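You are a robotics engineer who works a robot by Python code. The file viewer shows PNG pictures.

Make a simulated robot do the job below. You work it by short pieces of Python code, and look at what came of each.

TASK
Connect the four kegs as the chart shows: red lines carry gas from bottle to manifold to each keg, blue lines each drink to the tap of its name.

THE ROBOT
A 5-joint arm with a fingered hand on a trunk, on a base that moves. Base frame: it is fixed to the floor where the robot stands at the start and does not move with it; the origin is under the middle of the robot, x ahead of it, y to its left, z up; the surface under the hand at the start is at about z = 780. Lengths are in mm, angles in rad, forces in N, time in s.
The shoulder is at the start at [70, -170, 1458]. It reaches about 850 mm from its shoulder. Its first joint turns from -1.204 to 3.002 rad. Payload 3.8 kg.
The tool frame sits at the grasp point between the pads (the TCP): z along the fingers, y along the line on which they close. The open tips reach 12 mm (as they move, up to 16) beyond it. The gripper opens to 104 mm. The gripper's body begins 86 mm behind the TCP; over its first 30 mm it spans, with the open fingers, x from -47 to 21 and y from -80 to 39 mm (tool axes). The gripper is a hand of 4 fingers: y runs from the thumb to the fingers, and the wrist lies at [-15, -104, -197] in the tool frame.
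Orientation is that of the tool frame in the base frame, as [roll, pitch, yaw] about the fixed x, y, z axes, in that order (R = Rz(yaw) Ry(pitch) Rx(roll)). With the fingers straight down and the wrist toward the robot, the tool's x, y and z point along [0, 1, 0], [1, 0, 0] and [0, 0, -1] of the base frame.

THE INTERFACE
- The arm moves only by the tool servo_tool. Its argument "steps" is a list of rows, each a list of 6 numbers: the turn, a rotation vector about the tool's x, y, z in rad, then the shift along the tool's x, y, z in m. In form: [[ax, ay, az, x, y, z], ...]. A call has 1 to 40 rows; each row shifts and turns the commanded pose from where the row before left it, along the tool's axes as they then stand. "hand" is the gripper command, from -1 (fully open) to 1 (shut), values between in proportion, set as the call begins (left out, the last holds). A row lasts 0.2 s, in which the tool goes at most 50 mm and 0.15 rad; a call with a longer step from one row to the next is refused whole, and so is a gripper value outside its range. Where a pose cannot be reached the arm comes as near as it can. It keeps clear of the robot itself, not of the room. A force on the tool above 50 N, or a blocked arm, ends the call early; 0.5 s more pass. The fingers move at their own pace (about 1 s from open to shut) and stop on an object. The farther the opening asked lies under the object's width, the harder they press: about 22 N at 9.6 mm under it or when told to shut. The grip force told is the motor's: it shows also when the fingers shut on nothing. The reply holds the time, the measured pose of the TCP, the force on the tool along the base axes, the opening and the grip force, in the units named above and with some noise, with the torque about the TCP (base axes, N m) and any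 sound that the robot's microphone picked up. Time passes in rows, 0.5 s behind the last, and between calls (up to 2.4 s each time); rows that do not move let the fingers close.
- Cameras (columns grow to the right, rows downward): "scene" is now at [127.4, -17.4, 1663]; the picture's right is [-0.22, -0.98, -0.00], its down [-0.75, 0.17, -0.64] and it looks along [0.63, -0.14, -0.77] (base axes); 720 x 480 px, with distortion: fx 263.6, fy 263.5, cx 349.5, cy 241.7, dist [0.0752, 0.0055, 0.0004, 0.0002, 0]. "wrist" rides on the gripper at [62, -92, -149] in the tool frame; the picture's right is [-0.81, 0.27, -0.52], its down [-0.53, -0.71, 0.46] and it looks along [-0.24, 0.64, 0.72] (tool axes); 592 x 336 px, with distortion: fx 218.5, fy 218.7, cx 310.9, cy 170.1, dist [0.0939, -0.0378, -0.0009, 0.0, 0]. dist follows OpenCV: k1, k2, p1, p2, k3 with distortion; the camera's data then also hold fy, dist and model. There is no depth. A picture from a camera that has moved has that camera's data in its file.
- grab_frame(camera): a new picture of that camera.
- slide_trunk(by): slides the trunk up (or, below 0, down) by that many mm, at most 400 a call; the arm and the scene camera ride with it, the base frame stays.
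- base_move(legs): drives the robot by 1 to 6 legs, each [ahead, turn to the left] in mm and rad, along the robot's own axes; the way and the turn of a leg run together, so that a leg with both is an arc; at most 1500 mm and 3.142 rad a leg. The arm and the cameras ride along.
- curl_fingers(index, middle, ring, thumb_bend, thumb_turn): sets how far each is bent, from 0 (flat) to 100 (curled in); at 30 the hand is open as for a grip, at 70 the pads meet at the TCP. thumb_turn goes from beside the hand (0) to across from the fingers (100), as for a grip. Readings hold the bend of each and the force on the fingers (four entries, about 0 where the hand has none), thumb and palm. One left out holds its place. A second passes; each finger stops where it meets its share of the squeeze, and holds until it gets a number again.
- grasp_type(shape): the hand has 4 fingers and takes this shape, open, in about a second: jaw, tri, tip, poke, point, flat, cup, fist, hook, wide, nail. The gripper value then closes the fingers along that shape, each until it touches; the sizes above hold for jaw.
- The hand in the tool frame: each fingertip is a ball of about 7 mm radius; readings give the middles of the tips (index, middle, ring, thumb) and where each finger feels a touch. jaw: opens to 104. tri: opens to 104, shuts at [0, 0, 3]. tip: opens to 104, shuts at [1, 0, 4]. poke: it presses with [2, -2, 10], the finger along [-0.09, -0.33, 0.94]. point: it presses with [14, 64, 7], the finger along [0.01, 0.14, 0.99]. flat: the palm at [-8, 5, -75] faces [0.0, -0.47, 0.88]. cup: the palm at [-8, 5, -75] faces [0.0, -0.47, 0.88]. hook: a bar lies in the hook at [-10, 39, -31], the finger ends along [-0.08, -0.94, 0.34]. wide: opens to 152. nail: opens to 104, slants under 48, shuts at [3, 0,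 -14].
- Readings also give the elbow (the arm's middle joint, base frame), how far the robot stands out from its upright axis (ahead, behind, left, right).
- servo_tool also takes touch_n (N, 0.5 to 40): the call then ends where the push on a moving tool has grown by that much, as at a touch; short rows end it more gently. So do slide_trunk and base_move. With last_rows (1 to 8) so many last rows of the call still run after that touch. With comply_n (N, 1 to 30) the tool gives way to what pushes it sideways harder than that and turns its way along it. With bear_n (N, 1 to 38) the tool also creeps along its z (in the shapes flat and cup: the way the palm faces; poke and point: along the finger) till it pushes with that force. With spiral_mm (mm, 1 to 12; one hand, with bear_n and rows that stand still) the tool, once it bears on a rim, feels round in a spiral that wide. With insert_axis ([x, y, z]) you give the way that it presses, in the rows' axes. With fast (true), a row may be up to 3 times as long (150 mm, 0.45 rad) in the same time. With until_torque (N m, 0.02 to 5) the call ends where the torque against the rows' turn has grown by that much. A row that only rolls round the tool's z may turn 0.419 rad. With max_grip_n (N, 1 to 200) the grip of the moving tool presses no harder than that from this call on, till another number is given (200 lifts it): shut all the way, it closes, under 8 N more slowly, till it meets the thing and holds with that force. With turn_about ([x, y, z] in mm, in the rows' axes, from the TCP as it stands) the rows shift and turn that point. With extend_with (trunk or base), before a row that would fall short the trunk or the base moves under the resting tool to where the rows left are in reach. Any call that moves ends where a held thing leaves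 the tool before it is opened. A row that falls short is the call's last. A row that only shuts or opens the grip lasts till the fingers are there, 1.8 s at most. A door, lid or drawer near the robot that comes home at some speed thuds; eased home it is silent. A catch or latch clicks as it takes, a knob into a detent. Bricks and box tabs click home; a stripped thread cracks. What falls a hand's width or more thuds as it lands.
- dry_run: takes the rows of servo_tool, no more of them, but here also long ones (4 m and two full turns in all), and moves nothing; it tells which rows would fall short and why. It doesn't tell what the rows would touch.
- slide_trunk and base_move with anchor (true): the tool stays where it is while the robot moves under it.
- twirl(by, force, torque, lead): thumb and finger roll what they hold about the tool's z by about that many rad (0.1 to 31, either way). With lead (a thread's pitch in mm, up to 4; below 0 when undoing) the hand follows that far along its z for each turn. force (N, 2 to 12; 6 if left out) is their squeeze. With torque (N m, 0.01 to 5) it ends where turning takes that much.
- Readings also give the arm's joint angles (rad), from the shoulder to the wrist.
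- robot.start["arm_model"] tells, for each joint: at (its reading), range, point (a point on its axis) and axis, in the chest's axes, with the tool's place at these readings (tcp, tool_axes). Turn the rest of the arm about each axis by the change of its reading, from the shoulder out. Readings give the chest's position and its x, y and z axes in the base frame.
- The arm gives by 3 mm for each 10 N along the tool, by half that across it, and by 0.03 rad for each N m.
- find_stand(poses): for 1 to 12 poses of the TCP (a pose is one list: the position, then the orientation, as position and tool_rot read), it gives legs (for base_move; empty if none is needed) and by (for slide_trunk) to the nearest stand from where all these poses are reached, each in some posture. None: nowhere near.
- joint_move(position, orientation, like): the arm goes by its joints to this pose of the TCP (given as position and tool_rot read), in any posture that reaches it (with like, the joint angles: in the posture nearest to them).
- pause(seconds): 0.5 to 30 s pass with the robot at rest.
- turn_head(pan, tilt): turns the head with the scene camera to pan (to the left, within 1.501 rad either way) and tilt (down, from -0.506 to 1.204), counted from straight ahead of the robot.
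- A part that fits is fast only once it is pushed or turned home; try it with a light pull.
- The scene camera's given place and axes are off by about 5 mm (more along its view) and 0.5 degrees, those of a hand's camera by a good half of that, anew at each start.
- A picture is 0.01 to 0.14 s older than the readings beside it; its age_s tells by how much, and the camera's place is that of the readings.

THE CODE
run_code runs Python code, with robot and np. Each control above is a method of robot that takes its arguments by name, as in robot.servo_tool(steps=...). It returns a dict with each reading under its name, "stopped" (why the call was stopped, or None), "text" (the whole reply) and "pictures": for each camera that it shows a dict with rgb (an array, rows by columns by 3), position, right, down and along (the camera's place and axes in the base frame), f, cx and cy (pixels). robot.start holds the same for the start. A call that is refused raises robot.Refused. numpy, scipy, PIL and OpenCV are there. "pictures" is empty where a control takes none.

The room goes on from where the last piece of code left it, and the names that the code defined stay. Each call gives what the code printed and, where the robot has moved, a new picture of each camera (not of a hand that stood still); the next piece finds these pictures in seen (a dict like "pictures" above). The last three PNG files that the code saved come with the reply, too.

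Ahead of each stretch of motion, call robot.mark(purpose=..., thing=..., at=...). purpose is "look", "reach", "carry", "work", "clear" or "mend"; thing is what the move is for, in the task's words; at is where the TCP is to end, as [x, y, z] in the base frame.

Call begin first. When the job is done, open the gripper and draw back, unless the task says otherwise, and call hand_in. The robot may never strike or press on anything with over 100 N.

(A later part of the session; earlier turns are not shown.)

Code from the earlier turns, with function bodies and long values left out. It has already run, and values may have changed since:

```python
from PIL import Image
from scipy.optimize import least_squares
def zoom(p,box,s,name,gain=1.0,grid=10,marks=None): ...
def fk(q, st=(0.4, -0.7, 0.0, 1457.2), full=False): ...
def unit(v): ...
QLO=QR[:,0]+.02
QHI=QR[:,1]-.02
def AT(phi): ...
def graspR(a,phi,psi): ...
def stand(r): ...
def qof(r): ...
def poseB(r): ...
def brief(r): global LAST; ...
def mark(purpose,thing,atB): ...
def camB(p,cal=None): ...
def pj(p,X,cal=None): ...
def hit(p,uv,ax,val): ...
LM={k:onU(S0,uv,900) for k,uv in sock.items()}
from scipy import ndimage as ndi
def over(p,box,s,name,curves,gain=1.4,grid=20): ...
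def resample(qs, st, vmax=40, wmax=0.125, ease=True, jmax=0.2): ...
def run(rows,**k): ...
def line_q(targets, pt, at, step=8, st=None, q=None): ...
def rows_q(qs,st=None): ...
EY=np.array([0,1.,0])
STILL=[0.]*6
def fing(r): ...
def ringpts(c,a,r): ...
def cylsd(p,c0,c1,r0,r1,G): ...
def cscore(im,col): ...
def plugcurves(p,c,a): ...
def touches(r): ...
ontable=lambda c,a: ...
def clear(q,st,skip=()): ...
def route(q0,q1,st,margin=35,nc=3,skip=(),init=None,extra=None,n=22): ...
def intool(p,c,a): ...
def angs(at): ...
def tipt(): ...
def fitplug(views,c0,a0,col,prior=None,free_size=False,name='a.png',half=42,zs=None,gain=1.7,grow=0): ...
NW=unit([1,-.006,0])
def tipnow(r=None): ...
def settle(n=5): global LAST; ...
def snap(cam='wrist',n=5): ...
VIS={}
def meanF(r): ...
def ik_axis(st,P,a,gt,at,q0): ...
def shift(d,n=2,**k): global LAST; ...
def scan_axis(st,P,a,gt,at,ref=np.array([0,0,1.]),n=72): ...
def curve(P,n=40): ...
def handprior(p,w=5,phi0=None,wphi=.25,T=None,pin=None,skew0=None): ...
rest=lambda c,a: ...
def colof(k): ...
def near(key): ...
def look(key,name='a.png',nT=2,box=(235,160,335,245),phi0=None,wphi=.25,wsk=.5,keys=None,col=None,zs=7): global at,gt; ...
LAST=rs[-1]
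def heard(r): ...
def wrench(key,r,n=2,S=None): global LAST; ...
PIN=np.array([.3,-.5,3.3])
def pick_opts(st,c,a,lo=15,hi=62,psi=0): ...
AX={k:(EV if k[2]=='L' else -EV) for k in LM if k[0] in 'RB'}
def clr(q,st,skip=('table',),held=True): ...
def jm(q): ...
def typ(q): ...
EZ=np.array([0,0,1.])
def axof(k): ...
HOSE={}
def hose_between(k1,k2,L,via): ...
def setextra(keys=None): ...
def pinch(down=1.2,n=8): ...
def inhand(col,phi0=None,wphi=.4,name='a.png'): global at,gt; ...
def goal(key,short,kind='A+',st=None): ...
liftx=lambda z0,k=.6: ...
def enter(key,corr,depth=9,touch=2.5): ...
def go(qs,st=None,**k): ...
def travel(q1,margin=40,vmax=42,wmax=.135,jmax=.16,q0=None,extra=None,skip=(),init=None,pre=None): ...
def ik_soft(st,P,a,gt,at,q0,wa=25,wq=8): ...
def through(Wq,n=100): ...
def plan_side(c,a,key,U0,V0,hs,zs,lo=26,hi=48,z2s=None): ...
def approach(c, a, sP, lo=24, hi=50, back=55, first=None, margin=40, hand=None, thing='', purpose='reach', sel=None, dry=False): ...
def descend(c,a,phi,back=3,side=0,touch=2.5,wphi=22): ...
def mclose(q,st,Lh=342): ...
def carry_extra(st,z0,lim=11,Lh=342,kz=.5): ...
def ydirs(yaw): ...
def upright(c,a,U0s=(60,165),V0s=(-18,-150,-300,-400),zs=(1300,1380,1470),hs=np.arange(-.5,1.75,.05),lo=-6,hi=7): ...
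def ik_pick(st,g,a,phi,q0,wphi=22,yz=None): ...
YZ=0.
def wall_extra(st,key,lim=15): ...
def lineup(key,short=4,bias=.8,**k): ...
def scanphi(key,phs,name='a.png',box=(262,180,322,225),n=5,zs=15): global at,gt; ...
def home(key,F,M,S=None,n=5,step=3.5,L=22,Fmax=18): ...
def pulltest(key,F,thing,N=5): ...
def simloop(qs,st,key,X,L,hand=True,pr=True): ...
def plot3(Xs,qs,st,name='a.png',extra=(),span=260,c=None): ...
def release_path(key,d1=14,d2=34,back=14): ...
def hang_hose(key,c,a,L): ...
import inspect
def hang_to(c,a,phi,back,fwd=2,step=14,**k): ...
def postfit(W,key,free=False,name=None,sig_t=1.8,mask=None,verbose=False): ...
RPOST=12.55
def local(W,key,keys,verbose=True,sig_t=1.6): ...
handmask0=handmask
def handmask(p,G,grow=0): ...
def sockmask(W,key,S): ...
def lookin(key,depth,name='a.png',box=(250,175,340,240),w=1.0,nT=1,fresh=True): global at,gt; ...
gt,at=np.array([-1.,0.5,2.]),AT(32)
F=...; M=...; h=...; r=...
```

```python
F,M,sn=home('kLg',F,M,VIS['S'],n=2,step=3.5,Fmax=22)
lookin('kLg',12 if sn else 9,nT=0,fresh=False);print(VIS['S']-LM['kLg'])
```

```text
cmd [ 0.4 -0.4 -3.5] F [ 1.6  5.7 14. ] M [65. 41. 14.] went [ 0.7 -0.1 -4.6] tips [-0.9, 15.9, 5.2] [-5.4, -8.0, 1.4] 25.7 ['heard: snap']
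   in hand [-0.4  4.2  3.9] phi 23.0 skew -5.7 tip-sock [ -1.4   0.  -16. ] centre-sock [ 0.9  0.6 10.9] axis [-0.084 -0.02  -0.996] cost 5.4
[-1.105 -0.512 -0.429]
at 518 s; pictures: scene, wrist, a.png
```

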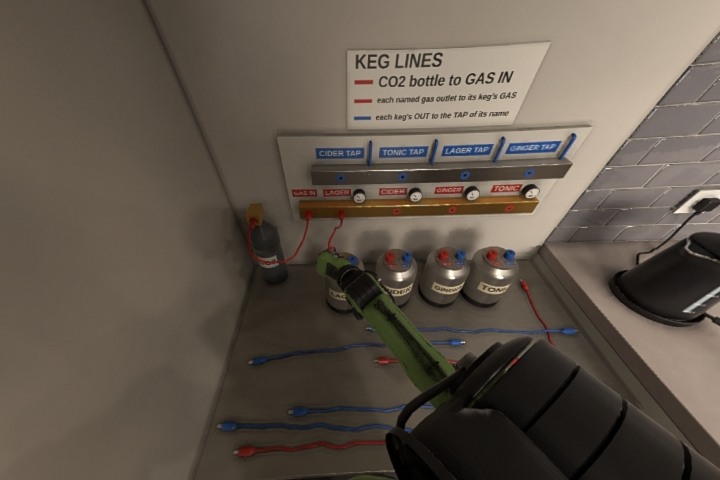

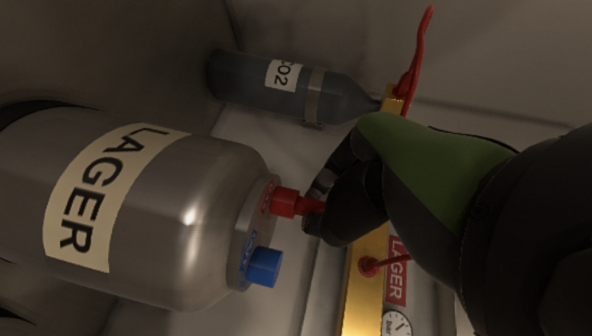

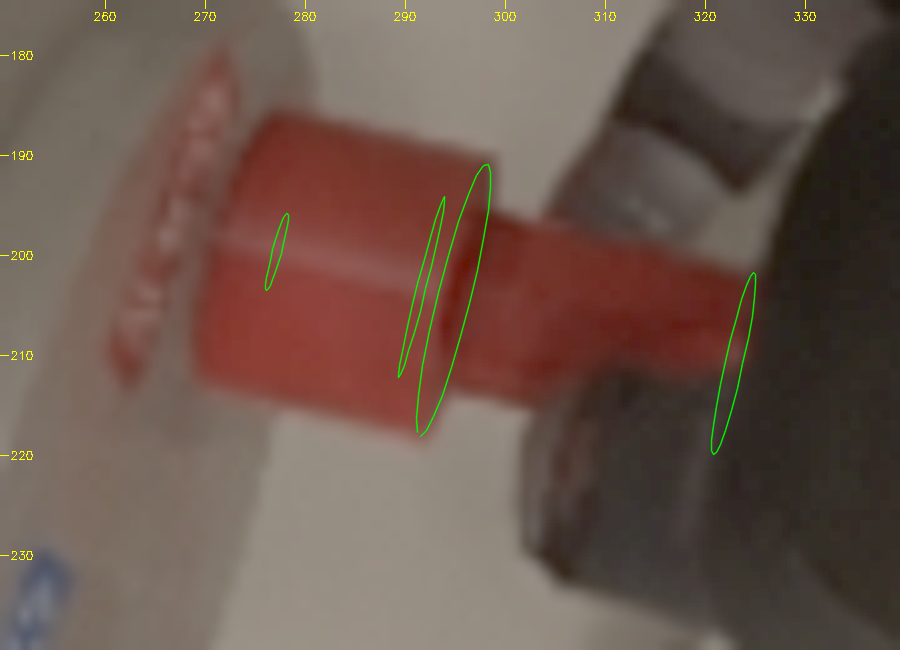

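```python
mark('work','light pull on the plug in the LAGER keg GAS post',poseB(LAST)[0]+EZ*6)
t0=tipnow()[0];r=shift([1,6.5,17],4);F=meanF(r);print(F,(tipnow()[0]-t0).round(1),heard(r),LAST['finger forces'],LAST['fingertips'])
W=snap(n=3);S_=local(W,'kLg',None,False);over(W,(250,175,335,235),10,'a.png',[ringpts(S_,EZ,12.5)],1.9,10);
```

```text
[ 0.511  1.366 -6.02 ] [1.5 0.7 3.6] [] [22.5, 0.0, 0.0, 0.1, 21.9, 0.0] [[1.5, 13.7, 4.1], [-9.1, -2.0, -58.4], [-25.2, -3.1, -66.4], [-1.4, -10.1, 1.4]]
at 520 s; pictures: scene, wrist, a.png
```

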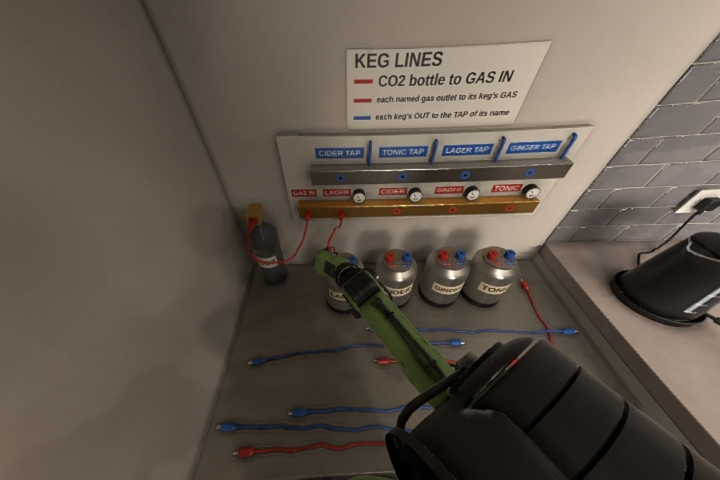

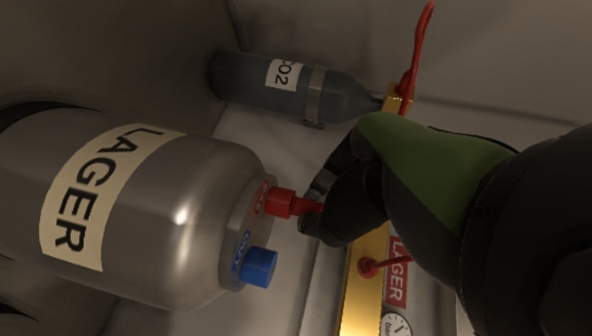

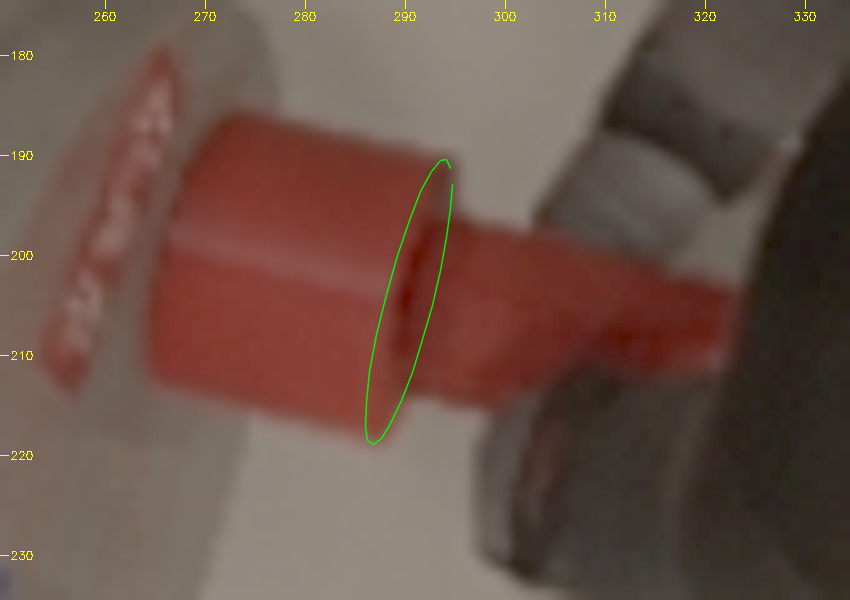

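```python
HOSE['R2']=hose_between('gL','kLg',342,[(790,-5,1100),(745,0,1140),(775,20,1150)])
setextra();print(HOSE['R2'].round()[::2])
S=snap('scene');over(S,(280,180,420,300),6,'a.png',[curve(HOSE['R2'],40)],1.3,20)
for k in ('R1R','R3R','R3L','R4f'): print(k,LM[k].round(),AX[k].round(2))
print('R1R');plan_side(LM['R1R'],AX['R1R'],'gC',165,-19,[.45,.52,.57,.62],[1400,1440,1480,1520],z2s=[1330,1380,1430])
print('R1R b');plan_side(LM['R1R'],AX['R1R'],'gC',130,-19,[.45,.52,.57,.62],[1400,1440,1480],z2s=[1330,1380,1430])
```

```text
[[ 912.    3. 1083.]
 [ 887.    3. 1083.]
 [ 843.  -10. 1094.]
 [ 806.  -29. 1120.]
 [ 767.  -22. 1147.]
 [ 748.   20. 1143.]
 [ 769.   43. 1107.]
 [ 798.   36. 1069.]
 [ 812.   26. 1024.]
 [ 812.   26.  999.]]
R1R [ 405. -133.  788.] [-0. -1. -0.]
R3R [ 580. -483.  788.] [-0. -1. -0.]
R3L [ 588. -110.  788.] [0. 1. 0.]
R4f [ 838. -649.  788.] [1. 0. 0.]
R1R
[ 165.    -19.      0.52 1440.  ] 27 [-0.14  0.    1.28 -1.95 -2.42] (53, 'self')
       1330 [-0.83  2.02  1.35  0.49 -1.67] 0.3 (11, 'tapbar', 23) y [-0.   -0.31 -0.95]
       1380 [-0.98  2.13  1.37  0.34 -1.65] 0.15 (15, 'tapbar', 23) y [-0.   -0.47 -0.88]
[ 165.    -19.      0.57 1440.  ] 31 [-0.13  0.01  1.24 -1.95 -2.35] (57, 'self')
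       1330 [-0.72  1.81  1.36  0.5  -1.69] 0.41 (20, 'gasbar', 18) y [-0.   -0.13 -0.99]
       1380 [-0.9   1.95  1.4   0.31 -1.68] 0.23 (20, 'gasbar', 18) y [-0.   -0.36 -0.93]
[ 165.    -19.      0.62 1440.  ] 36 [-0.12  0.03  1.19 -1.96 -2.29] (61, 'self')
       1380 [-0.78  1.73  1.4   0.33 -1.72] 0.35 (22, 'gasbar', 18) y [-0.   -0.18 -0.98]
       1430 [-1.02  1.95  1.45  0.07 -1.66] 0.12 (22, 'gasbar', 18) y [-0.   -0.48 -0.88]
[ 165.    -19.      0.52 1480.  ] 27 [-0.05  0.    1.02 -1.77 -2.42] (53, 'self')
       1330 [-0.83  2.02  1.35  0.49 -1.67] 0.3 (11, 'tapbar', 23) y [-0.   -0.31 -0.95]
       1380 [-0.98  2.13  1.36  0.35 -1.65] 0.15 (14, 'tapbar', 23) y [-0.   -0.47 -0.88]
[ 165.    -19.      0.57 1480.  ] 31 [-0.04  0.01  0.97 -1.77 -2.35] (57, 'self')
       1330 [-0.72  1.81  1.36  0.5  -1.69] 0.41 (20, 'gasbar', 18) y [-0.   -0.13 -0.99]
       1380 [-0.9   1.95  1.4   0.31 -1.69] 0.23 (19, 'gasbar', 18) y [-0.   -0.36 -0.93]
[ 165.    -19.      0.62 1480.  ] 35 [-0.02  0.02  0.9  -1.77 -2.29] (61, 'self')
       1380 [-0.78  1.73  1.4   0.33 -1.73] 0.35 (22, 'gasbar', 18) y [-0.   -0.19 -0.98]
       1430 [-1.02  1.95  1.45  0.08 -1.66] 0.11 (22, 'gasbar', 18) y [-0.   -0.48 -0.88]
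[ 165.    -19.      0.52 1520.  ] 27 [ 0.09  0.    0.64 -1.54 -2.42] (60, 'self')
       1330 [-0.83  2.02  1.35  0.5  -1.67] 0.3 (10, 'tapbar', 23) y [-0.   -0.31 -0.95]
       1380 [-0.98  2.13  1.36  0.35 -1.66] 0.15 (14, 'tapbar', 23) y [-0.   -0.47 -0.88]
[ 165.    -19.      0.57 1520.  ] 31 [ 0.13  0.01  0.54 -1.51 -2.35] (61, 'self')
       1330 [-0.73  1.82  1.36  0.51 -1.69] 0.4 (19, 'gasbar', 18) y [-0.   -0.14 -0.99]
       1380 [-0.9   1.96  1.39  0.32 -1.69] 0.23 (19, 'gasbar', 18) y [-0.   -0.36 -0.93]
R1R b
[ 130.    -19.      0.52 1440.  ] 29 [-0.05  0.04  1.19 -1.94 -2.45] (65, 'self')
       1330 [-0.94  2.17  1.24  0.48 -1.58] 0.19 (18, 'tapbar', 23) y [-0.   -0.44 -0.9 ]
[ 130.    -19.      0.57 1440.  ] 33 [-0.04  0.05  1.15 -1.95 -2.38] (67, 'self')
       1330 [-0.85  2.    1.29  0.43 -1.59] 0.28 (21, 'gasbar', 18) y [-0.   -0.32 -0.95]
       1380 [-1.01  2.11  1.3   0.28 -1.57] 0.12 (21, 'gasbar', 18) y [-0.   -0.48 -0.87]
[ 130.    -19.      0.62 1440.  ] 38 [-0.04  0.07  1.1  -1.95 -2.32] (68, 'self')
       1330 [-0.73  1.79  1.31  0.42 -1.61] 0.41 (23, 'gasbar', 18) y [-0.   -0.14 -0.99]
       1380 [-0.93  1.95  1.35  0.23 -1.6 ] 0.21 (23, 'gasbar', 18) y [-0.   -0.38 -0.92]
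[ 130.    -19.      0.52 1480.  ] 28 [ 0.04  0.04  0.91 -1.76 -2.45] (64, 'self')
       1330 [-0.94  2.17  1.23  0.49 -1.58] 0.19 (17, 'tapbar', 23) y [-0.   -0.44 -0.9 ]
[ 130.    -19.      0.57 1480.  ] 32 [ 0.06  0.05  0.85 -1.75 -2.38] (66, 'self')
       1330 [-0.86  2.01  1.28  0.44 -1.6 ] 0.28 (20, 'gasbar', 18) y [-0.   -0.32 -0.95]
       1380 [-1.02  2.11  1.29  0.3  -1.58] 0.12 (20, 'gasbar', 18) y [-0.   -0.49 -0.87]
[ 130.    -19.      0.62 1480.  ] 37 [ 0.08  0.06  0.78 -1.74 -2.32] (67, 'self')
       1330 [-0.74  1.8   1.3   0.44 -1.61] 0.4 (23, 'gasbar', 18) y [-0.   -0.15 -0.99]
       1380 [-0.93  1.95  1.34  0.24 -1.6 ] 0.2 (23, 'gasbar', 18) y [-0.   -0.39 -0.92]
at 520 s; pictures: a.png
```

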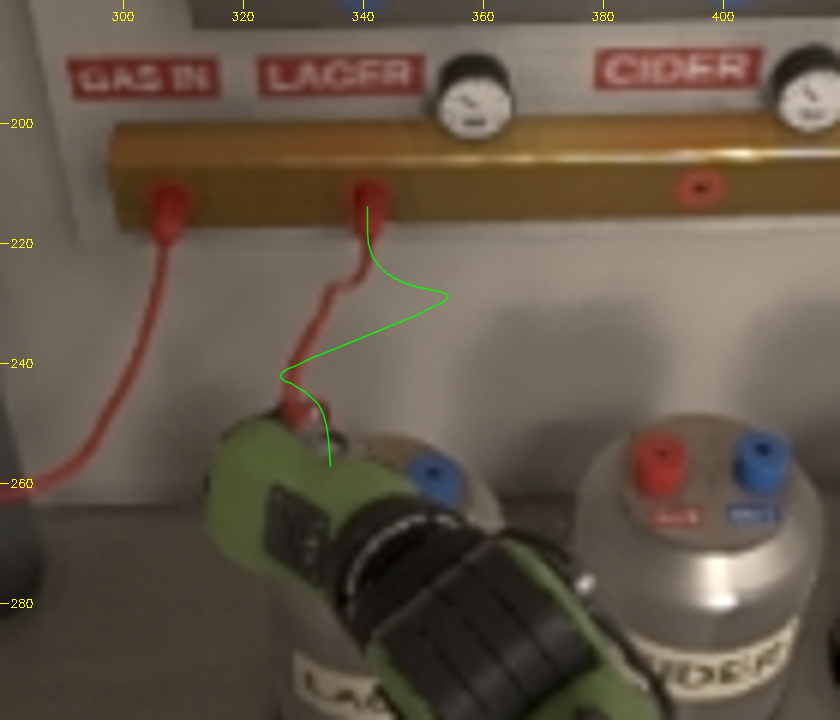

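```python
st=stand(LAST);gt,at=PIN+AT(30)*2,AT(30)
t,aa=tipnow();P,R=poseB(LAST);away=unit(-R[:,2]*[1,1,0])
qs=line_q([(t-EZ*3+away*5,aa),(t-EZ*3+away*30,aa),(t-EZ*8+away*110,aa)],tipt(),at,4)
qs=resample(qs,st,vmax=28);print([clr(q,st) for q in qs])
mark('clear','let go of the LAGER gas line',fk(qs[-1],st)[0])
r=run([STILL]*2+rows_q(qs),hand=.3)
W=snap();S=snap('scene')
Image.fromarray(zoom(S,(280,180,420,300),6,None,1.3,20)).save('a.png')
```

```text
[(-1, 'x1', 20), (8, 'x1', 20), (28, 'x1', 20), (48, 'x1', 20), (68, 'x0', 20), (75, 'x0', 20), (77, 'self', 0)]
t=522.9 stop=None P=[702.5  50.4 999.2] F=[-0.6  0.9  0.3] T=[-0.03 -0.    0.03] w=38.2 gf=0.0 q=[-0.251  0.136  2.124 -0.661 -1.087] st=[ 164.521  -18.914    0.566 1380.2  ]
    ["joints allow a turn about the tool's z of: [0.0, 0.0]"]
at 523 s; pictures: scene, wrist, a.png
```

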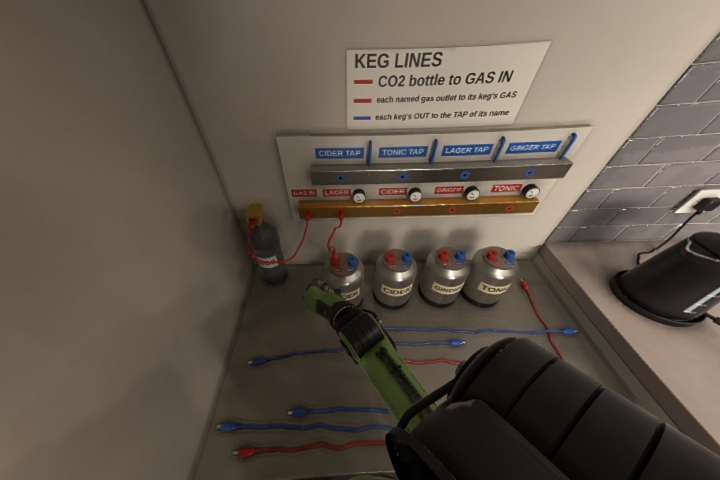

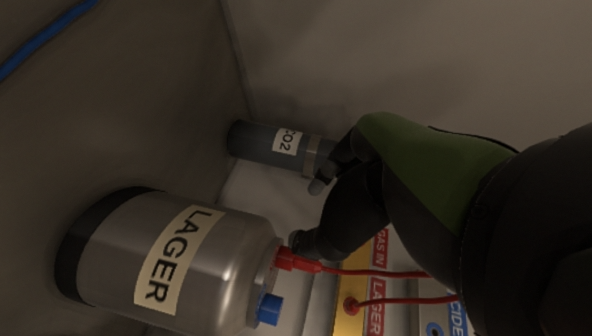

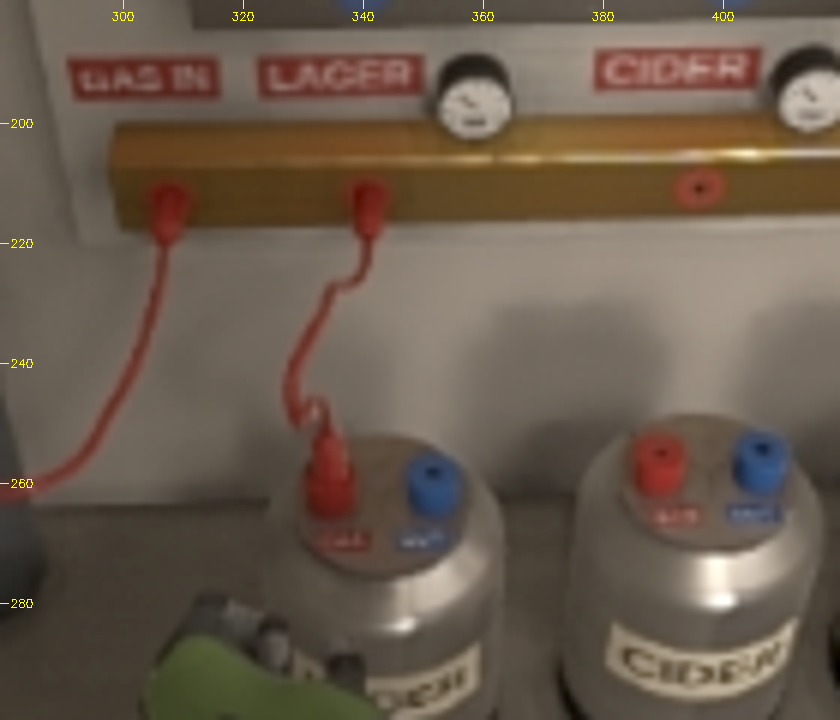

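```python
HOSE['R2']=np.array([(912,3,1083),(887,3,1083),(845,4,1090),(810,10,1115),(785,18,1150),(755,28,1160),(735,35,1135),(755,35,1100),(795,30,1068),(812,26,1024),(812,26,999)],float);setextra()
st=stand(LAST);sP=(st[0],st[1],st[2],1450)
c,a=LM['R1R'].copy(),AX['R1R'].copy()
print([(round(ph),q.round(2),round(jm(q),2)) for ph,q in pick_opts(sP,c,a,20,50)],QLO,QHI)
def pregrasp(c,a,sP,lo=24,hi=50,back=55,sel=None):
    o=pick_opts(sP,c,a,lo,hi);ph,qP=min(o,key=sel or (lambda o:abs(o[0]-36)))
    p,R=fk(qP,sP);d=unit(-R[:,2]*1.0+R[:,1]*-.25+EZ*.2)
    qpre=ik_soft(sP,p+R@PIN+d*back,R[:,1],PIN,EY,qP,wa=60,wq=4) if jm(qP)<.25 else ik_axis(sP,p+R@PIN+d*back,R[:,1],PIN,EY,qP)[0]
    print('phi',round(ph),qP.round(2),'pre',qpre.round(2),fk(qpre,sP)[0].round(),clear(qpre,sP));return ph,qP,qpre
ph,qP,qpre=pregrasp(c,a,sP)
```

```text
[(31, array([-0.13,  0.02,  1.21, -1.91, -2.38]), np.float64(0.08))] [-1.132 -0.381  0.055 -1.987 -2.982] [2.947 2.546 2.493 1.987 2.982]
phi 31 [-0.13  0.02  1.21 -1.91 -2.38] pre [-0.33  0.    1.71 -1.91 -2.48] [ 412. -105.  836.] (41, 'table', 27)
at 523 s; pictures: none, as the robot has not moved
```

```python
sP=(st[0],st[1],st[2],1470);ph,qP,qpre=pregrasp(c,a,sP)
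mark('reach','red line for CIDER gas',fk(qpre,sP)[0])
brief(robot.slide_trunk(by=1470-stand(LAST)[3]))
qs=travel(qpre,margin=40);r=go(qs,hand=.3)
W=snap();c1,a1=fitplug([W],c,a,'r',ontable,half=36,name='a.png',grow=0);print(c1.round(1),a1.round(3),fitplug.cost)
```

```text
phi 31 [-0.08  0.02  1.08 -1.82 -2.38] pre [-0.25  0.    1.54 -1.91 -2.45] [ 412. -104.  836.] (43, 'table', 27)
t=524.5 stop=None P=[ 701.9   50.  1089.6] F=[ 0.3  0.  -0.4] T=[-0.02 -0.    0.01] w=38.2 gf=0.2 q=[-0.251  0.138  2.126 -0.665 -1.086] st=[ 163.489  -17.937    0.566 1469.7  ]
19 rows [[701, 51, 1090], [660, 21, 1007], [599, -14, 932], [528, -50, 879], [451, -86, 846]] [(33, 'x1'), (71, 'self'), (64, 'self'), (60, 'self'), (51, 'table')] 51
t=528.8 stop=None P=[ 412.4 -104.2  836.6] F=[-0.  -0.4  0.5] T=[ 0.06  0.01 -0.01] w=38.2 gf=0.1 q=[-0.255  0.003  1.545 -1.909 -2.445] st=[ 163.562  -17.726    0.566 1469.7  ]
    ["joints allow a turn about the tool's z of: [0.0, 0.0]"]
[ 404.2 -134.3  788. ] [-0.022 -1.    -0.005] 5.678283859493623
at 529 s; pictures: scene, wrist, a.png
```

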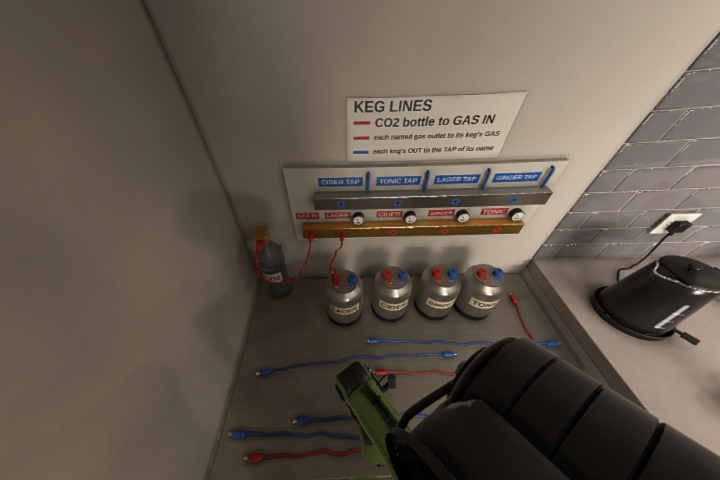

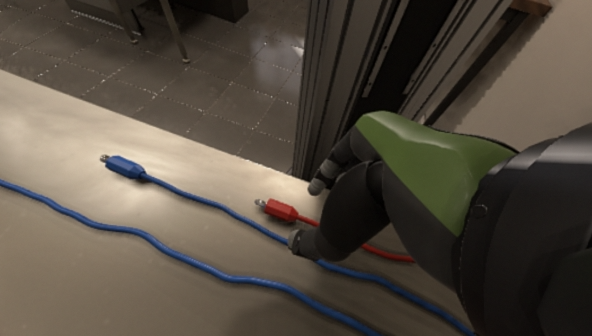

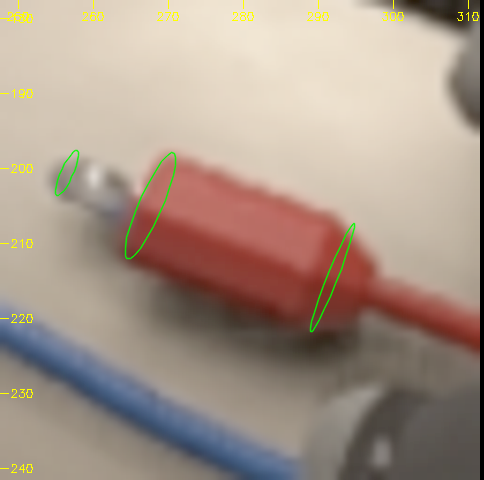

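```python
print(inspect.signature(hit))
sc=cscore(W['rgb'].astype(float),'b');pts=[]
for x in range(236,300,8):
    col=sc[205:250,x];j=np.argmax(ndi.gaussian_filter1d(col,1));pts.append((x,205+j))
o,_=camB(W)
def onz(p,uv,z):
    f=lambda x:pj(p,np.r_[x,z])-uv
    return np.r_[least_squares(f,c1[:2]).x,z]
print(np.array([onz(W,np.array(u,float),783) for u in pts]).round(1))
```

```text
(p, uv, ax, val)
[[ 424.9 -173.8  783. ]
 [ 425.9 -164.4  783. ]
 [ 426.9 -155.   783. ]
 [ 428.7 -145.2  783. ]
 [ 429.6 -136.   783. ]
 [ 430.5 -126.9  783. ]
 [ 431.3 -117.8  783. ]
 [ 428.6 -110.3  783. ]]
at 529 s; pictures: none, as the robot has not moved
```

```python
def descend(c,a,phi,back=3,side=0,touch=2.5,wphi=22,hand=None,stop_above=False):
    st=stand(LAST);g=c-a*back+graspR(a,30,0)[:,1]*side;g[2]=788
    pm,Rm=poseB(LAST);pf,Rf=fk(qof(LAST),st);off=(pf+Rf@PIN)-(pm+Rm@PIN)
    qg=ik_pick(st,g+off,a,phi,qof(LAST),wphi);Rg=fk(qg,st)[1];print('   grasp',qg.round(2),angs(Rg.T@a),Rg[:,1].round(3),clr(qg,st))
    q0=qof(LAST);p0=pf+Rf@PIN;mid=g+off+EZ*16;Wq=[q0]
    for P_,f in ((mid+(p0-mid)*.35*np.array([.6,.6,1]),.7),(mid,1)):
        Wq.append(ik_pick(st,P_,a,phi,q0+(qg-q0)*f,wphi))
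    r=run(rows_q(resample(through(Wq),st,vmax=16,wmax=.08)),**({} if hand is None else dict(hand=hand)))
    # last picture on the way in: place the plug against the hand itself
    W=snap(n=3);P,R=W['pose'];c2,a2=fitplug([W],c,a,descend.col,lambda cc,aa:ontable(cc,aa)+[(aa-a)@np.cross(EZ,a)*20],half=34,name='b.png',grow=-1)
    g2=c2-a2*back+graspR(a2,30,0)[:,1]*side;print('   plug now',c2.round(1),a2.round(3),'pinch-target',(P+R@PIN-g2).round(1),round(fitplug.cost,1))
    if np.linalg.norm(g2[:2]-g[:2])>6: raise SystemExit
    pf,Rf=fk(qof(LAST),st);off=(pf+Rf@PIN)-(P+R@PIN);z0=(P+R@PIN)[2];qs=[qof(LAST)]
    for z in np.arange(z0-2.5,782,-2.5): qs.append(ik_pick(st,np.r_[g2[:2],z]+off,a2,phi,qs[-1],wphi))
    r=run(rows_q(qs),touch_n=touch);P,R=poseB(LAST)
    print('   pinch point',(P+R@PIN).round(1),angs(R.T@a2),'y',R[:,1].round(3));fing(r);descend.c,descend.a=c2,a2;return r
print(YZ)
descend.col='r';c,a=c1,unit(a1*[1,1,0])
mark('reach','red line for CIDER gas',c)
r=descend(c,a,32,side=.8,hand=.55)
W=snap(n=3);cc,aa=fitplug([W],descend.c,descend.a,'r',ontable,half=34,name='a.png',grow=-2);g_,a_=intool(W,cc,aa);print(cc.round(1),g_.round(1),angs(a_),touches(r))
```

```text
0.0
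   grasp [-0.08  0.02  1.08 -1.82 -2.37] phi 32.0 skew -0.0 [-1.     0.022  0.   ] (60, 'self', 4)
t=530.3 stop=None P=[ 402.7 -129.8  806.3] F=[0.1 0.  0.2] T=[0.01 0.02 0.  ] w=21.3 gf=0.0 q=[-0.112  0.028  1.175 -1.895 -2.374] st=[ 163.489  -17.937    0.566 1469.7  ]
    ["joints allow a turn about the tool's z of: [0.0, 0.0]"]
   plug now [ 404.6 -134.3  788. ] [-0.032 -0.999 -0.   ] pinch-target [ 0.5 -2.1 17. ] 2.7
t=532.4 stop=stopped in row 8: the force on the tool changed by as much as was asked; the commanded pose now lies on the row's line, as far along as the tool got P=[ 402.7 -127.4  793.9] F=[0.3 0.4 1.5] T=[-0.02 -0.03  0.01] w=21.3 gf=0.0 q=[-0.08   0.023  1.086 -1.834 -2.356] st=[ 163.377  -17.851    0.566 1469.6  ]
    ['touch: [-, -, -, [-6.1, -20.8, 11.7]]', "joints allow a turn about the tool's z of: [0.0, 0.0]", "stopped in row 8: the force on the tool changed by as much as was asked; the commanded pose now lies on the row's line, as far along as the tool got"]
   pinch point [ 403.1 -129.5  791.3] phi 32.5 skew -0.1 y [-0.999  0.033 -0.002]
   tips [[-0.7, 19.4, 3.9], [-9.0, -3.7, -46.9], [-24.3, -6.9, -54.7], [0.2, -18.5, 3.2]] forces [0.0, 0.1, 0.0, 0.0, 1.1, 0.0] bend [60.0, 93.0, 95.0, 62.0, 100.0]
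[ 405.5 -134.4  788. ] [ 2.1 -1.8  6.5] phi 32.7 skew -1.6 [None, None, None, array([ -6.1, -20.8,  11.7])]
at 532 s; pictures: scene, wrist, b.png, a.png
```

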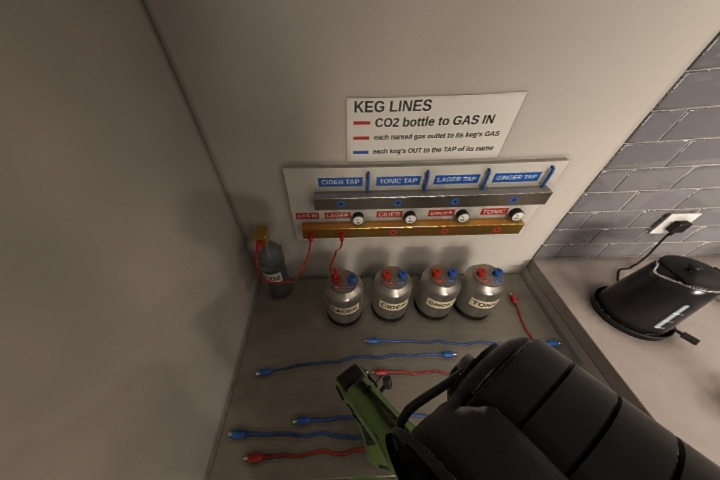

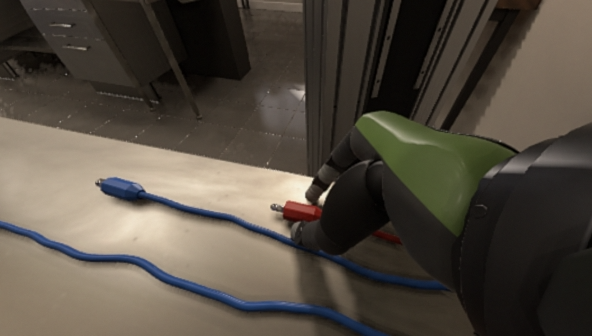

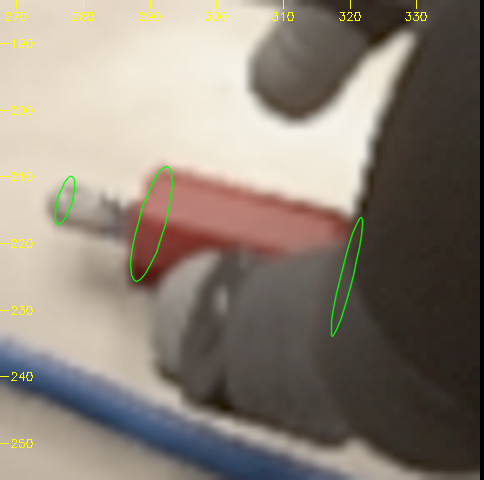

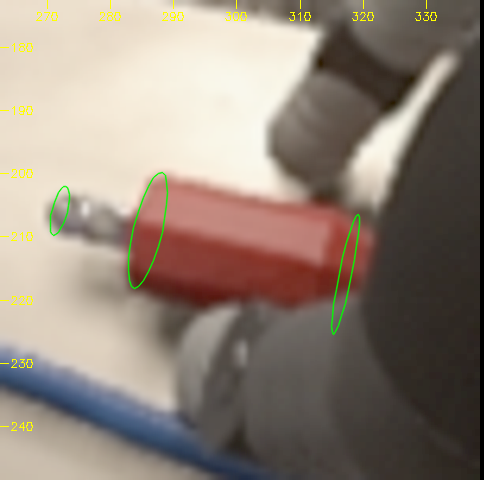

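```python
r=run([STILL]*4,hand=1);fing(r)
gt,at=g_.copy(),a_.copy();gt[1]=0
inhand('r',phi0=32.5,wphi=1)
```

```text
t=534.0 stop=None P=[ 402.  -126.4  792.7] F=[1.5 0.2 0.5] T=[-0.    0.02  0.01] w=12.8 gf=9.8 q=[-0.082  0.023  1.086 -1.834 -2.356] st=[ 163.489  -17.937    0.566 1469.7  ]
    ['mean force: [0.09, -0.08, 0.43]', 'touch: [[0.6, 6.8, 4.1], -, -, [0.2, -9.0, 3.2]]', "joints allow a turn about the tool's z of: [0.0, 0.0]"]
   tips [[1.1, 11.2, 4.1], [-8.4, -3.8, -55.2], [-25.3, -6.6, -62.3], [-0.1, -13.9, 1.7]] forces [8.7, 0.0, 0.0, 0.1, 8.7, 0.1] bend [66.0, 98.0, 100.0, 64.0, 100.0]
   in hand [ 1.5 -1.4  6. ] phi 32.6 skew -5.6 offset 1.6 T [1.5  7.15 4.2 ] [ 0.2  -9.1   2.55] world [ 403.3 -132.9  789. ] [ 0.06 -1.   -0.  ] [8.6, 0.0, 0.1, 0.0, 8.7, 0.1]
at 535 s; pictures: scene, wrist, a.png
```

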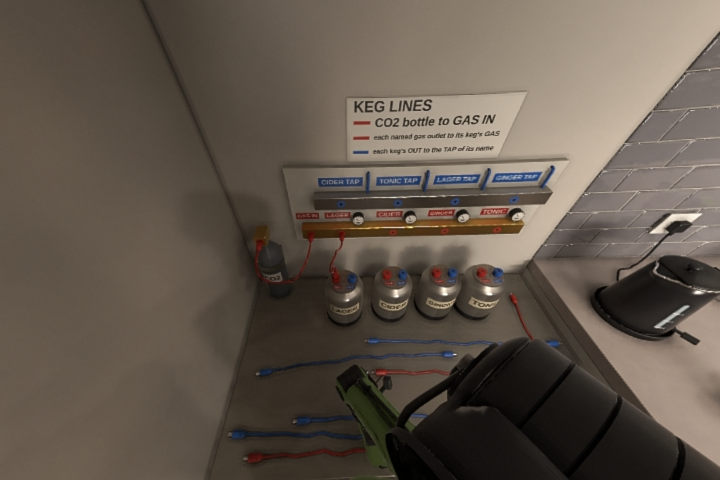

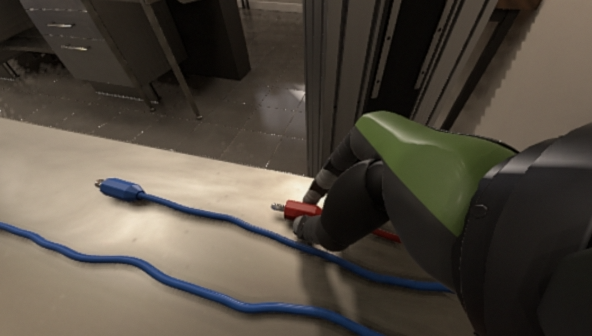

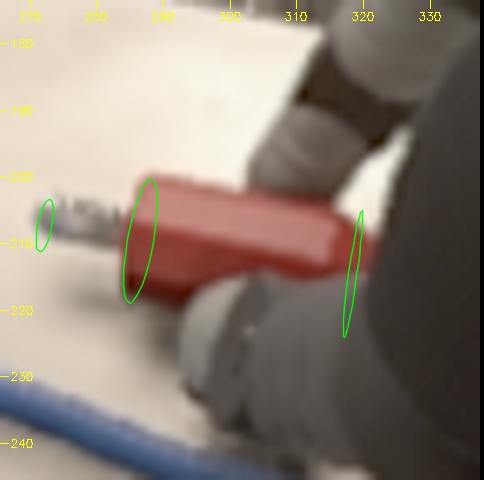

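```python
st=stand(LAST);key='gC'
for z in (1340,1360,1380,1400):
    s2=(st[0],st[1],st[2],z)
    for short in (70,14,-13):
        o=[q for q in scan_axis(s2,LM[key]-NW*short,NW,tipt(),at,ref=EZ) if typ(q)=='B-']
        print(z,short,[(q.round(2),round(jm(q),2),clr(q,s2),fk(q,s2)[1][:,1].round(2)) for q in o])
```

```text
1340 70 []
1340 14 [(array([-0.68,  1.69,  1.38,  0.59, -1.64]), np.float64(0.46), (46, 'tapbar', 23), array([-0.1 ,  0.04, -0.99]))]
1340 -13 [(array([-0.79,  1.88,  1.34,  0.52, -1.57]), np.float64(0.35), (19, 'tapbar', 23), array([-0.1 , -0.16, -0.98]))]
1360 70 []
1360 14 [(array([-0.75,  1.76,  1.41,  0.5 , -1.65]), np.float64(0.38), (46, 'tapbar', 23), array([-0.1 , -0.07, -0.99]))]
1360 -13 [(array([-0.85,  1.93,  1.36,  0.45, -1.57]), np.float64(0.28), (18, 'tapbar', 23), array([-0.1 , -0.24, -0.97]))]
1380 70 []
1380 14 [(array([-0.82,  1.83,  1.43,  0.41, -1.64]), np.float64(0.31), (45, 'tapbar', 23), array([-0.1 , -0.18, -0.98]))]
1380 -13 [(array([-0.92,  1.98,  1.37,  0.38, -1.56]), np.float64(0.21), (18, 'tapbar', 23), array([-0.1 , -0.32, -0.94]))]
1400 70 []
1400 14 [(array([-0.9 ,  1.9 ,  1.45,  0.32, -1.63]), np.float64(0.23), (45, 'tapbar', 23), array([-0.1 , -0.29, -0.95]))]
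1400 -13 [(array([-0.99,  2.04,  1.37,  0.31, -1.55]), np.float64(0.14), (20, 'tapbar', 23), array([-0.1 , -0.4 , -0.91]))]
at 535 s; pictures: none, as the robot has not moved
```

```python
s2=(st[0],st[1],st[2],1380);qg=goal('gC',16,'B-',s2);q0=qof(LAST)
# lift straight first, then swing
P,R=poseB(LAST);q1=ik_soft(st,P+R@gt+[12,-5,45],R@at,gt,at,q0,wa=60,wq=10)
qm=ik_soft(s2,LM['gC']+[-165,0,-25],unit([1,-.15,-.05]),gt,at,qg,wa=40,wq=12);print(qm.round(2),fk(qm,s2)[0].round(),fk(qm,s2)[1].round(2),clr(qm,s2),clr(qm,st))
ex=lambda Q,P:np.r_[[max(0,abs(mclose(x,st))-10)*6 for x in Q]]
path=route(q1,qm,st,margin=45,extra=ex,skip=('table',))
qs=resample(through(np.vstack([q0,q1,path[12::12],path[-1:]]) if 0 else np.vstack([q0,path[::17]])),st,vmax=36,wmax=.12,jmax=.14)
for q in qs[::2]:
    p,R=fk(q,st);print(q.round(2),(p+R@gt).round(),(R@at).round(2),R[:,1].round(2),round(mclose(q,st)),clear(q,st))
```

```text
[-0.61  1.18  1.37  0.93 -1.82] [ 751. -170. 1054.] [[ 0.84 -0.18  0.52]
 [-0.37  0.51  0.78]
 [-0.41 -0.84  0.36]] (45, 'kegC', 18) (123, 'kegC', 18)
[-0.08  0.02  1.09 -1.83 -2.36] [ 403. -132.  789.] [ 0.07 -1.   -0.  ] [-1.    0.03 -0.  ] 5 (0, 'table', 26)
[-0.15  0.03  1.3  -1.89 -2.32] [ 414. -127.  811.] [ 0.05 -1.   -0.02] [-0.99  0.05 -0.09] 12 (24, 'table', 26)
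[-0.28  0.05  1.52 -1.87 -2.3 ] [ 412. -146.  827.] [ 0.05 -1.   -0.04] [-0.98  0.06 -0.2 ] 14 (38, 'table', 25)
[-0.33  0.1   1.52 -1.6  -2.31] [ 449. -154.  801.] [ 0.1  -0.99 -0.12] [-0.92  0.05 -0.39] 9 (9, 'table', 25)
[-0.37  0.14  1.53 -1.33 -2.31] [ 492. -157.  789.] [ 0.19 -0.96 -0.19] [-0.82  0.05 -0.57] 4 (-5, 'table', 25)
[-0.43  0.2   1.56 -1.07 -2.29] [ 533. -165.  796.] [ 0.28 -0.93 -0.23] [-0.68  0.08 -0.73] 5 (-1, 'table', 25)
[-0.5   0.28  1.6  -0.81 -2.26] [ 574. -171.  818.] [ 0.39 -0.89 -0.24] [-0.53  0.11 -0.84] 6 (18, 'table', 18)
[-0.56  0.38  1.63 -0.57 -2.25] [ 613. -177.  853.] [ 0.53 -0.82 -0.22] [-0.37  0.13 -0.92] 4 (44, 'table', 18)
[-0.61  0.5   1.63 -0.33 -2.26] [ 646. -184.  892.] [ 0.69 -0.71 -0.15] [-0.23  0.12 -0.97] 2 (75, 'table', 18)
[-0.65  0.63  1.61 -0.11 -2.29] [ 674. -185.  934.] [ 0.82 -0.57 -0.05] [-0.11  0.11 -0.99] -1 (62, 'kegC', 27)
[-0.67  0.78  1.57  0.12 -2.32] [ 697. -188.  976.] [ 0.92 -0.39  0.06] [-0.   0.1 -1. ] -2 (45, 'kegC', 27)
[-0.67  0.94  1.5   0.37 -2.3 ] [ 725. -185. 1029.] [ 0.97 -0.21  0.15] [ 0.08  0.16 -0.98] -4 (57, 'kegC', 25)
[-0.66  1.08  1.43  0.65 -2.18] [ 742. -179. 1085.] [ 0.99 -0.05  0.14] [ 0.06  0.29 -0.96] -8 (76, 'kegC', 18)
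[-0.63  1.16  1.39  0.86 -1.94] [ 753. -171. 1131.] [1.   0.03 0.02] [-0.1   0.45 -0.89] -13 (110, 'kegC', 18)
[-0.61  1.18  1.37  0.93 -1.82] [ 755. -167. 1146.] [ 1.    0.06 -0.06] [-0.18  0.51 -0.84] -15 (123, 'kegC', 18)
at 535 s; pictures: none, as the robot has not moved
```

```python
def ik_y(st,P,a,y,q0,wa=60,wy=60,wp=1,wq=3):
    q0=np.array(q0,float)
    def f(q):
        p,R=fk(q,st);return np.r_[wp*(p+R@gt-np.array(P,float)),wa*(R@at-unit(a)),wy*(R[:,1]-unit(y)),wq*(q-q0)]
    return least_squares(f,np.clip(q0,QLO+.1,QHI-.1),bounds=(QLO+.06,QHI-.06)).x
q=q0;Wq=[q0]
for P_,a_,y_ in (((418,-134,822),(.08,-1,0),(-.97,0,-.2)),((480,-150,850),(.2,-1,-.05),(-.7,0,-.7)),((570,-175,895),(.5,-.85,-.05),(-.3,0,-.95)),((660,-190,985),(.85,-.5,0),(0,0,-1)),((725,-190,1085),(.97,-.2,0),(0,0,-1)),((765,-180,1150),(1,0,0),(0,0,-1))):
    q=ik_y(st,P_,a_,y_,q,wa=35,wy=50);Wq.append(q)
qs=resample(through(Wq),st,vmax=36,wmax=.12,jmax=.14)
def show(qs,st,step=2):
    for q in list(qs[::step])+[qs[-1]]:
        p,R=fk(q,st);print(q.round(2),(p+R@gt).round(),(R@at).round(2),R[:,1].round(2),round(mclose(q,st)),clear(q,st))
show(qs,st);print()
qs2=resample(through([qs[-1],(qs[-1]+qg)/2,qg]),s2,vmax=30,wmax=.1,jmax=.1);show(qs2,s2,1)
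```

```text
[-0.08  0.02  1.09 -1.83 -2.36] [ 403. -132.  789.] [ 0.07 -1.   -0.  ] [-1.    0.03 -0.  ] 5 (0, 'table', 26)
[-0.16  0.03  1.3  -1.86 -2.35] [ 414. -129.  806.] [ 0.07 -1.   -0.04] [-0.99  0.03 -0.1 ] 11 (18, 'table', 26)
[-0.31  0.05  1.57 -1.83 -2.34] [ 420. -139.  829.] [ 0.09 -0.99 -0.1 ] [-0.97  0.04 -0.24] 14 (39, 'table', 25)
[-0.42  0.09  1.75 -1.66 -2.33] [ 445. -144.  838.] [ 0.14 -0.97 -0.17] [-0.9   0.04 -0.43] 14 (46, 'table', 25)
[-0.52  0.13  1.85 -1.44 -2.33] [ 473. -146.  849.] [ 0.23 -0.95 -0.23] [-0.8   0.06 -0.6 ] 13 (54, 'table', 25)
[-0.61  0.22  1.87 -1.16 -2.32] [ 501. -164.  854.] [ 0.35 -0.9  -0.24] [-0.67  0.04 -0.74] 11 (56, 'table', 25)
[-0.68  0.32  1.88 -0.89 -2.32] [ 541. -174.  873.] [ 0.5  -0.84 -0.22] [-0.53  0.03 -0.85] 8 (72, 'table', 18)
[-0.73  0.45  1.88 -0.64 -2.31] [ 579. -176.  902.] [ 0.65 -0.74 -0.18] [-0.38  0.02 -0.92] 6 (93, 'table', 18)
[-0.79  0.64  1.85 -0.4  -2.29] [ 614. -188.  935.] [ 0.8  -0.59 -0.1 ] [-0.25 -0.01 -0.97] 4 (120, 'table', 18)
[-0.83  0.85  1.78 -0.15 -2.25] [ 649. -193.  969.] [ 0.91 -0.41 -0.03] [-0.15 -0.02 -0.99] 2 (87, 'kegC', 27)
[-0.83  1.01  1.7   0.12 -2.22] [ 680. -183. 1007.] [ 0.98 -0.22  0.01] [-0.08  0.03 -1.  ] 0 (72, 'kegC', 27)
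[-0.83  1.14  1.58  0.4  -2.19] [ 702. -185. 1041.] [ 1.   -0.05  0.04] [-0.05  0.09 -0.99] -2 (76, 'kegC', 27)
[-0.82  1.31  1.45  0.67 -2.14] [ 730. -189. 1089.] [0.99 0.13 0.07] [-0.05  0.12 -0.99] -3 (93, 'kegC', 18)
[-0.78  1.46  1.37  0.84 -2.07] [ 761. -182. 1139.] [0.96 0.26 0.08] [-0.06  0.12 -0.99] -3 (113, 'kegC', 18)
[-0.78  1.49  1.36  0.86 -2.06] [ 767. -180. 1148.] [0.96 0.28 0.08] [-0.06  0.11 -0.99] -3 (111, 'tapbar', 23)

[-0.78  1.49  1.36  0.86 -2.06] [ 767. -180. 1059.] [0.96 0.28 0.08] [-0.06  0.11 -0.99] -3 (46, 'kegC', 18)
[-0.78  1.52  1.37  0.81 -2.01] [ 780. -179. 1059.] [0.97 0.25 0.05] [-0.07  0.07 -1.  ] -2 (39, 'kegC', 18)
[-0.79  1.6   1.39  0.71 -1.92] [ 805. -177. 1062.] [0.98 0.2  0.01] [-0.09  0.   -1.  ] 0 (30, 'kegC', 18)
[-0.8   1.67  1.4   0.61 -1.83] [ 829. -174. 1066.] [ 0.99  0.13 -0.01] [-0.1  -0.06 -0.99] 1 (34, 'kegC', 18)
[-0.81  1.74  1.42  0.51 -1.74] [ 853. -171. 1073.] [ 1.    0.06 -0.01] [-0.1  -0.12 -0.99] 3 (37, 'gasbar', 27)
[-0.81  1.79  1.43  0.44 -1.68] [ 869. -168. 1080.] [ 1.    0.02 -0.  ] [-0.1  -0.15 -0.98] 4 (21, 'gasbar', 27)
[-0.82  1.81  1.44  0.41 -1.65] [ 876. -167. 1083.] [ 1.   -0.01  0.  ] [-0.1  -0.17 -0.98] 5 (14, 'gasbar', 27)
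[-0.82  1.81  1.44  0.41 -1.65] [ 876. -167. 1083.] [ 1.   -0.01  0.  ] [-0.1  -0.17 -0.98] 5 (14, 'gasbar', 27)
at 535 s; pictures: none, as the robot has not moved
```

```python
Wq[-1]=ik_y(st,(762,-178,1168),(1,0,0),(0,0,-1),Wq[-1],wa=35,wy=50)
qs=resample(through(Wq),st,vmax=32,wmax=.11,jmax=.13)
mark('carry','red CIDER gas line plug to the CIDER gas outlet',fk(qg,s2)[0])
r=go(qs);fing(r)
if not r['stopped']:
    brief(robot.slide_trunk(by=1380-stand(LAST)[3]))
    inhand('r',phi0=31)
```

```text
t=541.4 stop=None P=[ 761.4 -181.5 1163.1] F=[ 0.   0.7 -0.8] T=[ 0.   -0.02 -0.01] w=12.6 gf=10.0 q=[-0.771  1.517  1.332  0.962 -2.056] st=[ 163.626  -18.222    0.566 1469.6  ]
    ['touch: [[0.9, 8.2, 3.3], -, -, [1.0, -8.1, 2.6]]', "joints allow a turn about the tool's z of: [0.0, 0.0]"]
   tips [[0.7, 11.4, 3.9], [-8.0, -2.1, -59.1], [-25.2, -4.2, -66.4], [-0.2, -13.7, 3.1]] forces [9.4, 0.0, 0.0, 0.0, 9.4, 0.1] bend [66.0, 100.0, 100.0, 65.0, 100.0]
t=543.1 stop=None P=[ 761.1 -181.7 1076.1] F=[ 0.2 -0.4  1. ] T=[ 0.    0.   -0.01] w=12.7 gf=9.6 q=[-0.773  1.518  1.333  0.956 -2.059] st=[ 163.425  -17.441    0.566 1380.6  ]
    ['touch: [[0.0, 6.9, 2.8], -, -, [1.3, -7.7, 3.0]]']
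   in hand [ 2.  -1.   7.7] phi 32.3 skew -3.3 offset 2.8 T [0.05 7.2  3.2 ] [ 0.5  -8.3   2.75] world [ 766.2 -174.4 1077.6] [0.94 0.34 0.04] [9.3, 0.1, 0.0, 0.0, 9.2, 0.0]
at 544 s; pictures: scene, wrist, a.png
```

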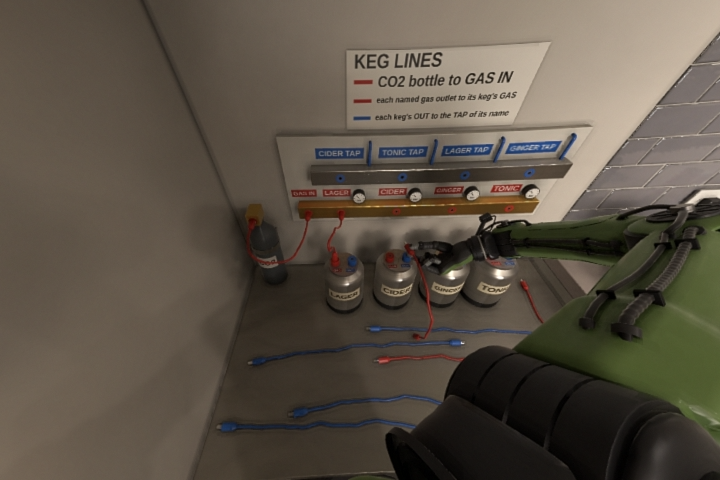

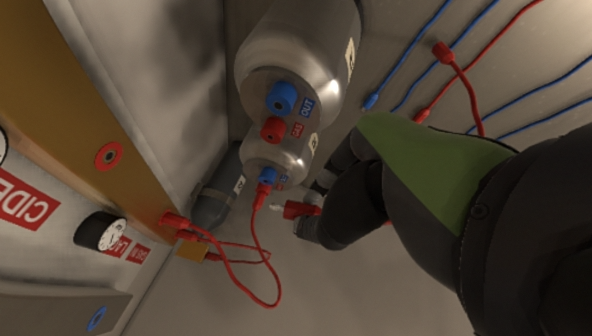

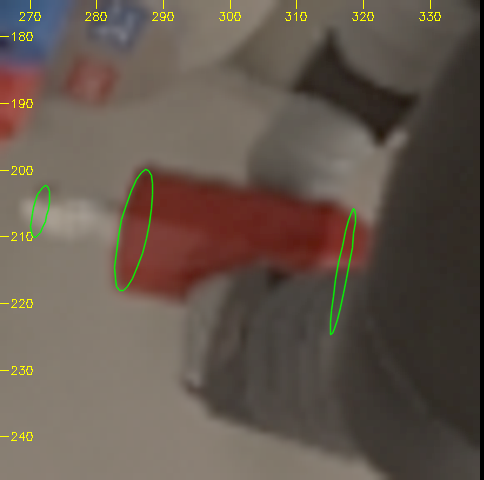

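```python
W_loop=VIS['W'];S_loop=snap('scene')
st=stand(LAST);qg=goal('gC',14,'B-');q0=qof(LAST)
qs=resample(through([q0,(q0+qg)/2,qg]),st,vmax=26,wmax=.1,jmax=.1);print([clr(q,st) for q in qs])
r=go(qs)
look('gC',phi0=32)
```

```text
[(57, 'kegC', 18), (51, 'kegC', 18), (42, 'kegC', 18), (38, 'kegC', 18), (39, 'kegC', 18), (43, 'kegC', 18), (48, 'kegC', 19), (51, 'tapbar', 23), (49, 'tapbar', 23)]
t=546.1 stop=None P=[ 873.5 -172.4 1084.7] F=[-0.3  0.4 -0.1] T=[ 0.   -0.01 -0.01] w=12.7 gf=9.7 q=[-0.801  1.789  1.443  0.391 -1.705] st=[ 164.643  -18.294    0.566 1380.1  ]
    ['touch: [[-0.3, 7.4, 2.6], -, -, [1.6, -7.8, 2.7]]', "joints allow a turn about the tool's z of: [0.0, 0.0]"]
   in hand [ 2.2 -1.   7.2] phi 33.8 skew -1.3 tip-sock [-12.9  -2.5   0.4] axis [ 0.999  0.016 -0.034] cost 4.2 local [-0.8  1.7  1.5] ray [ 0.35  0.72 -0.6 ] grip 9.6 9.1
at 548 s; pictures: scene, wrist, a.png
```

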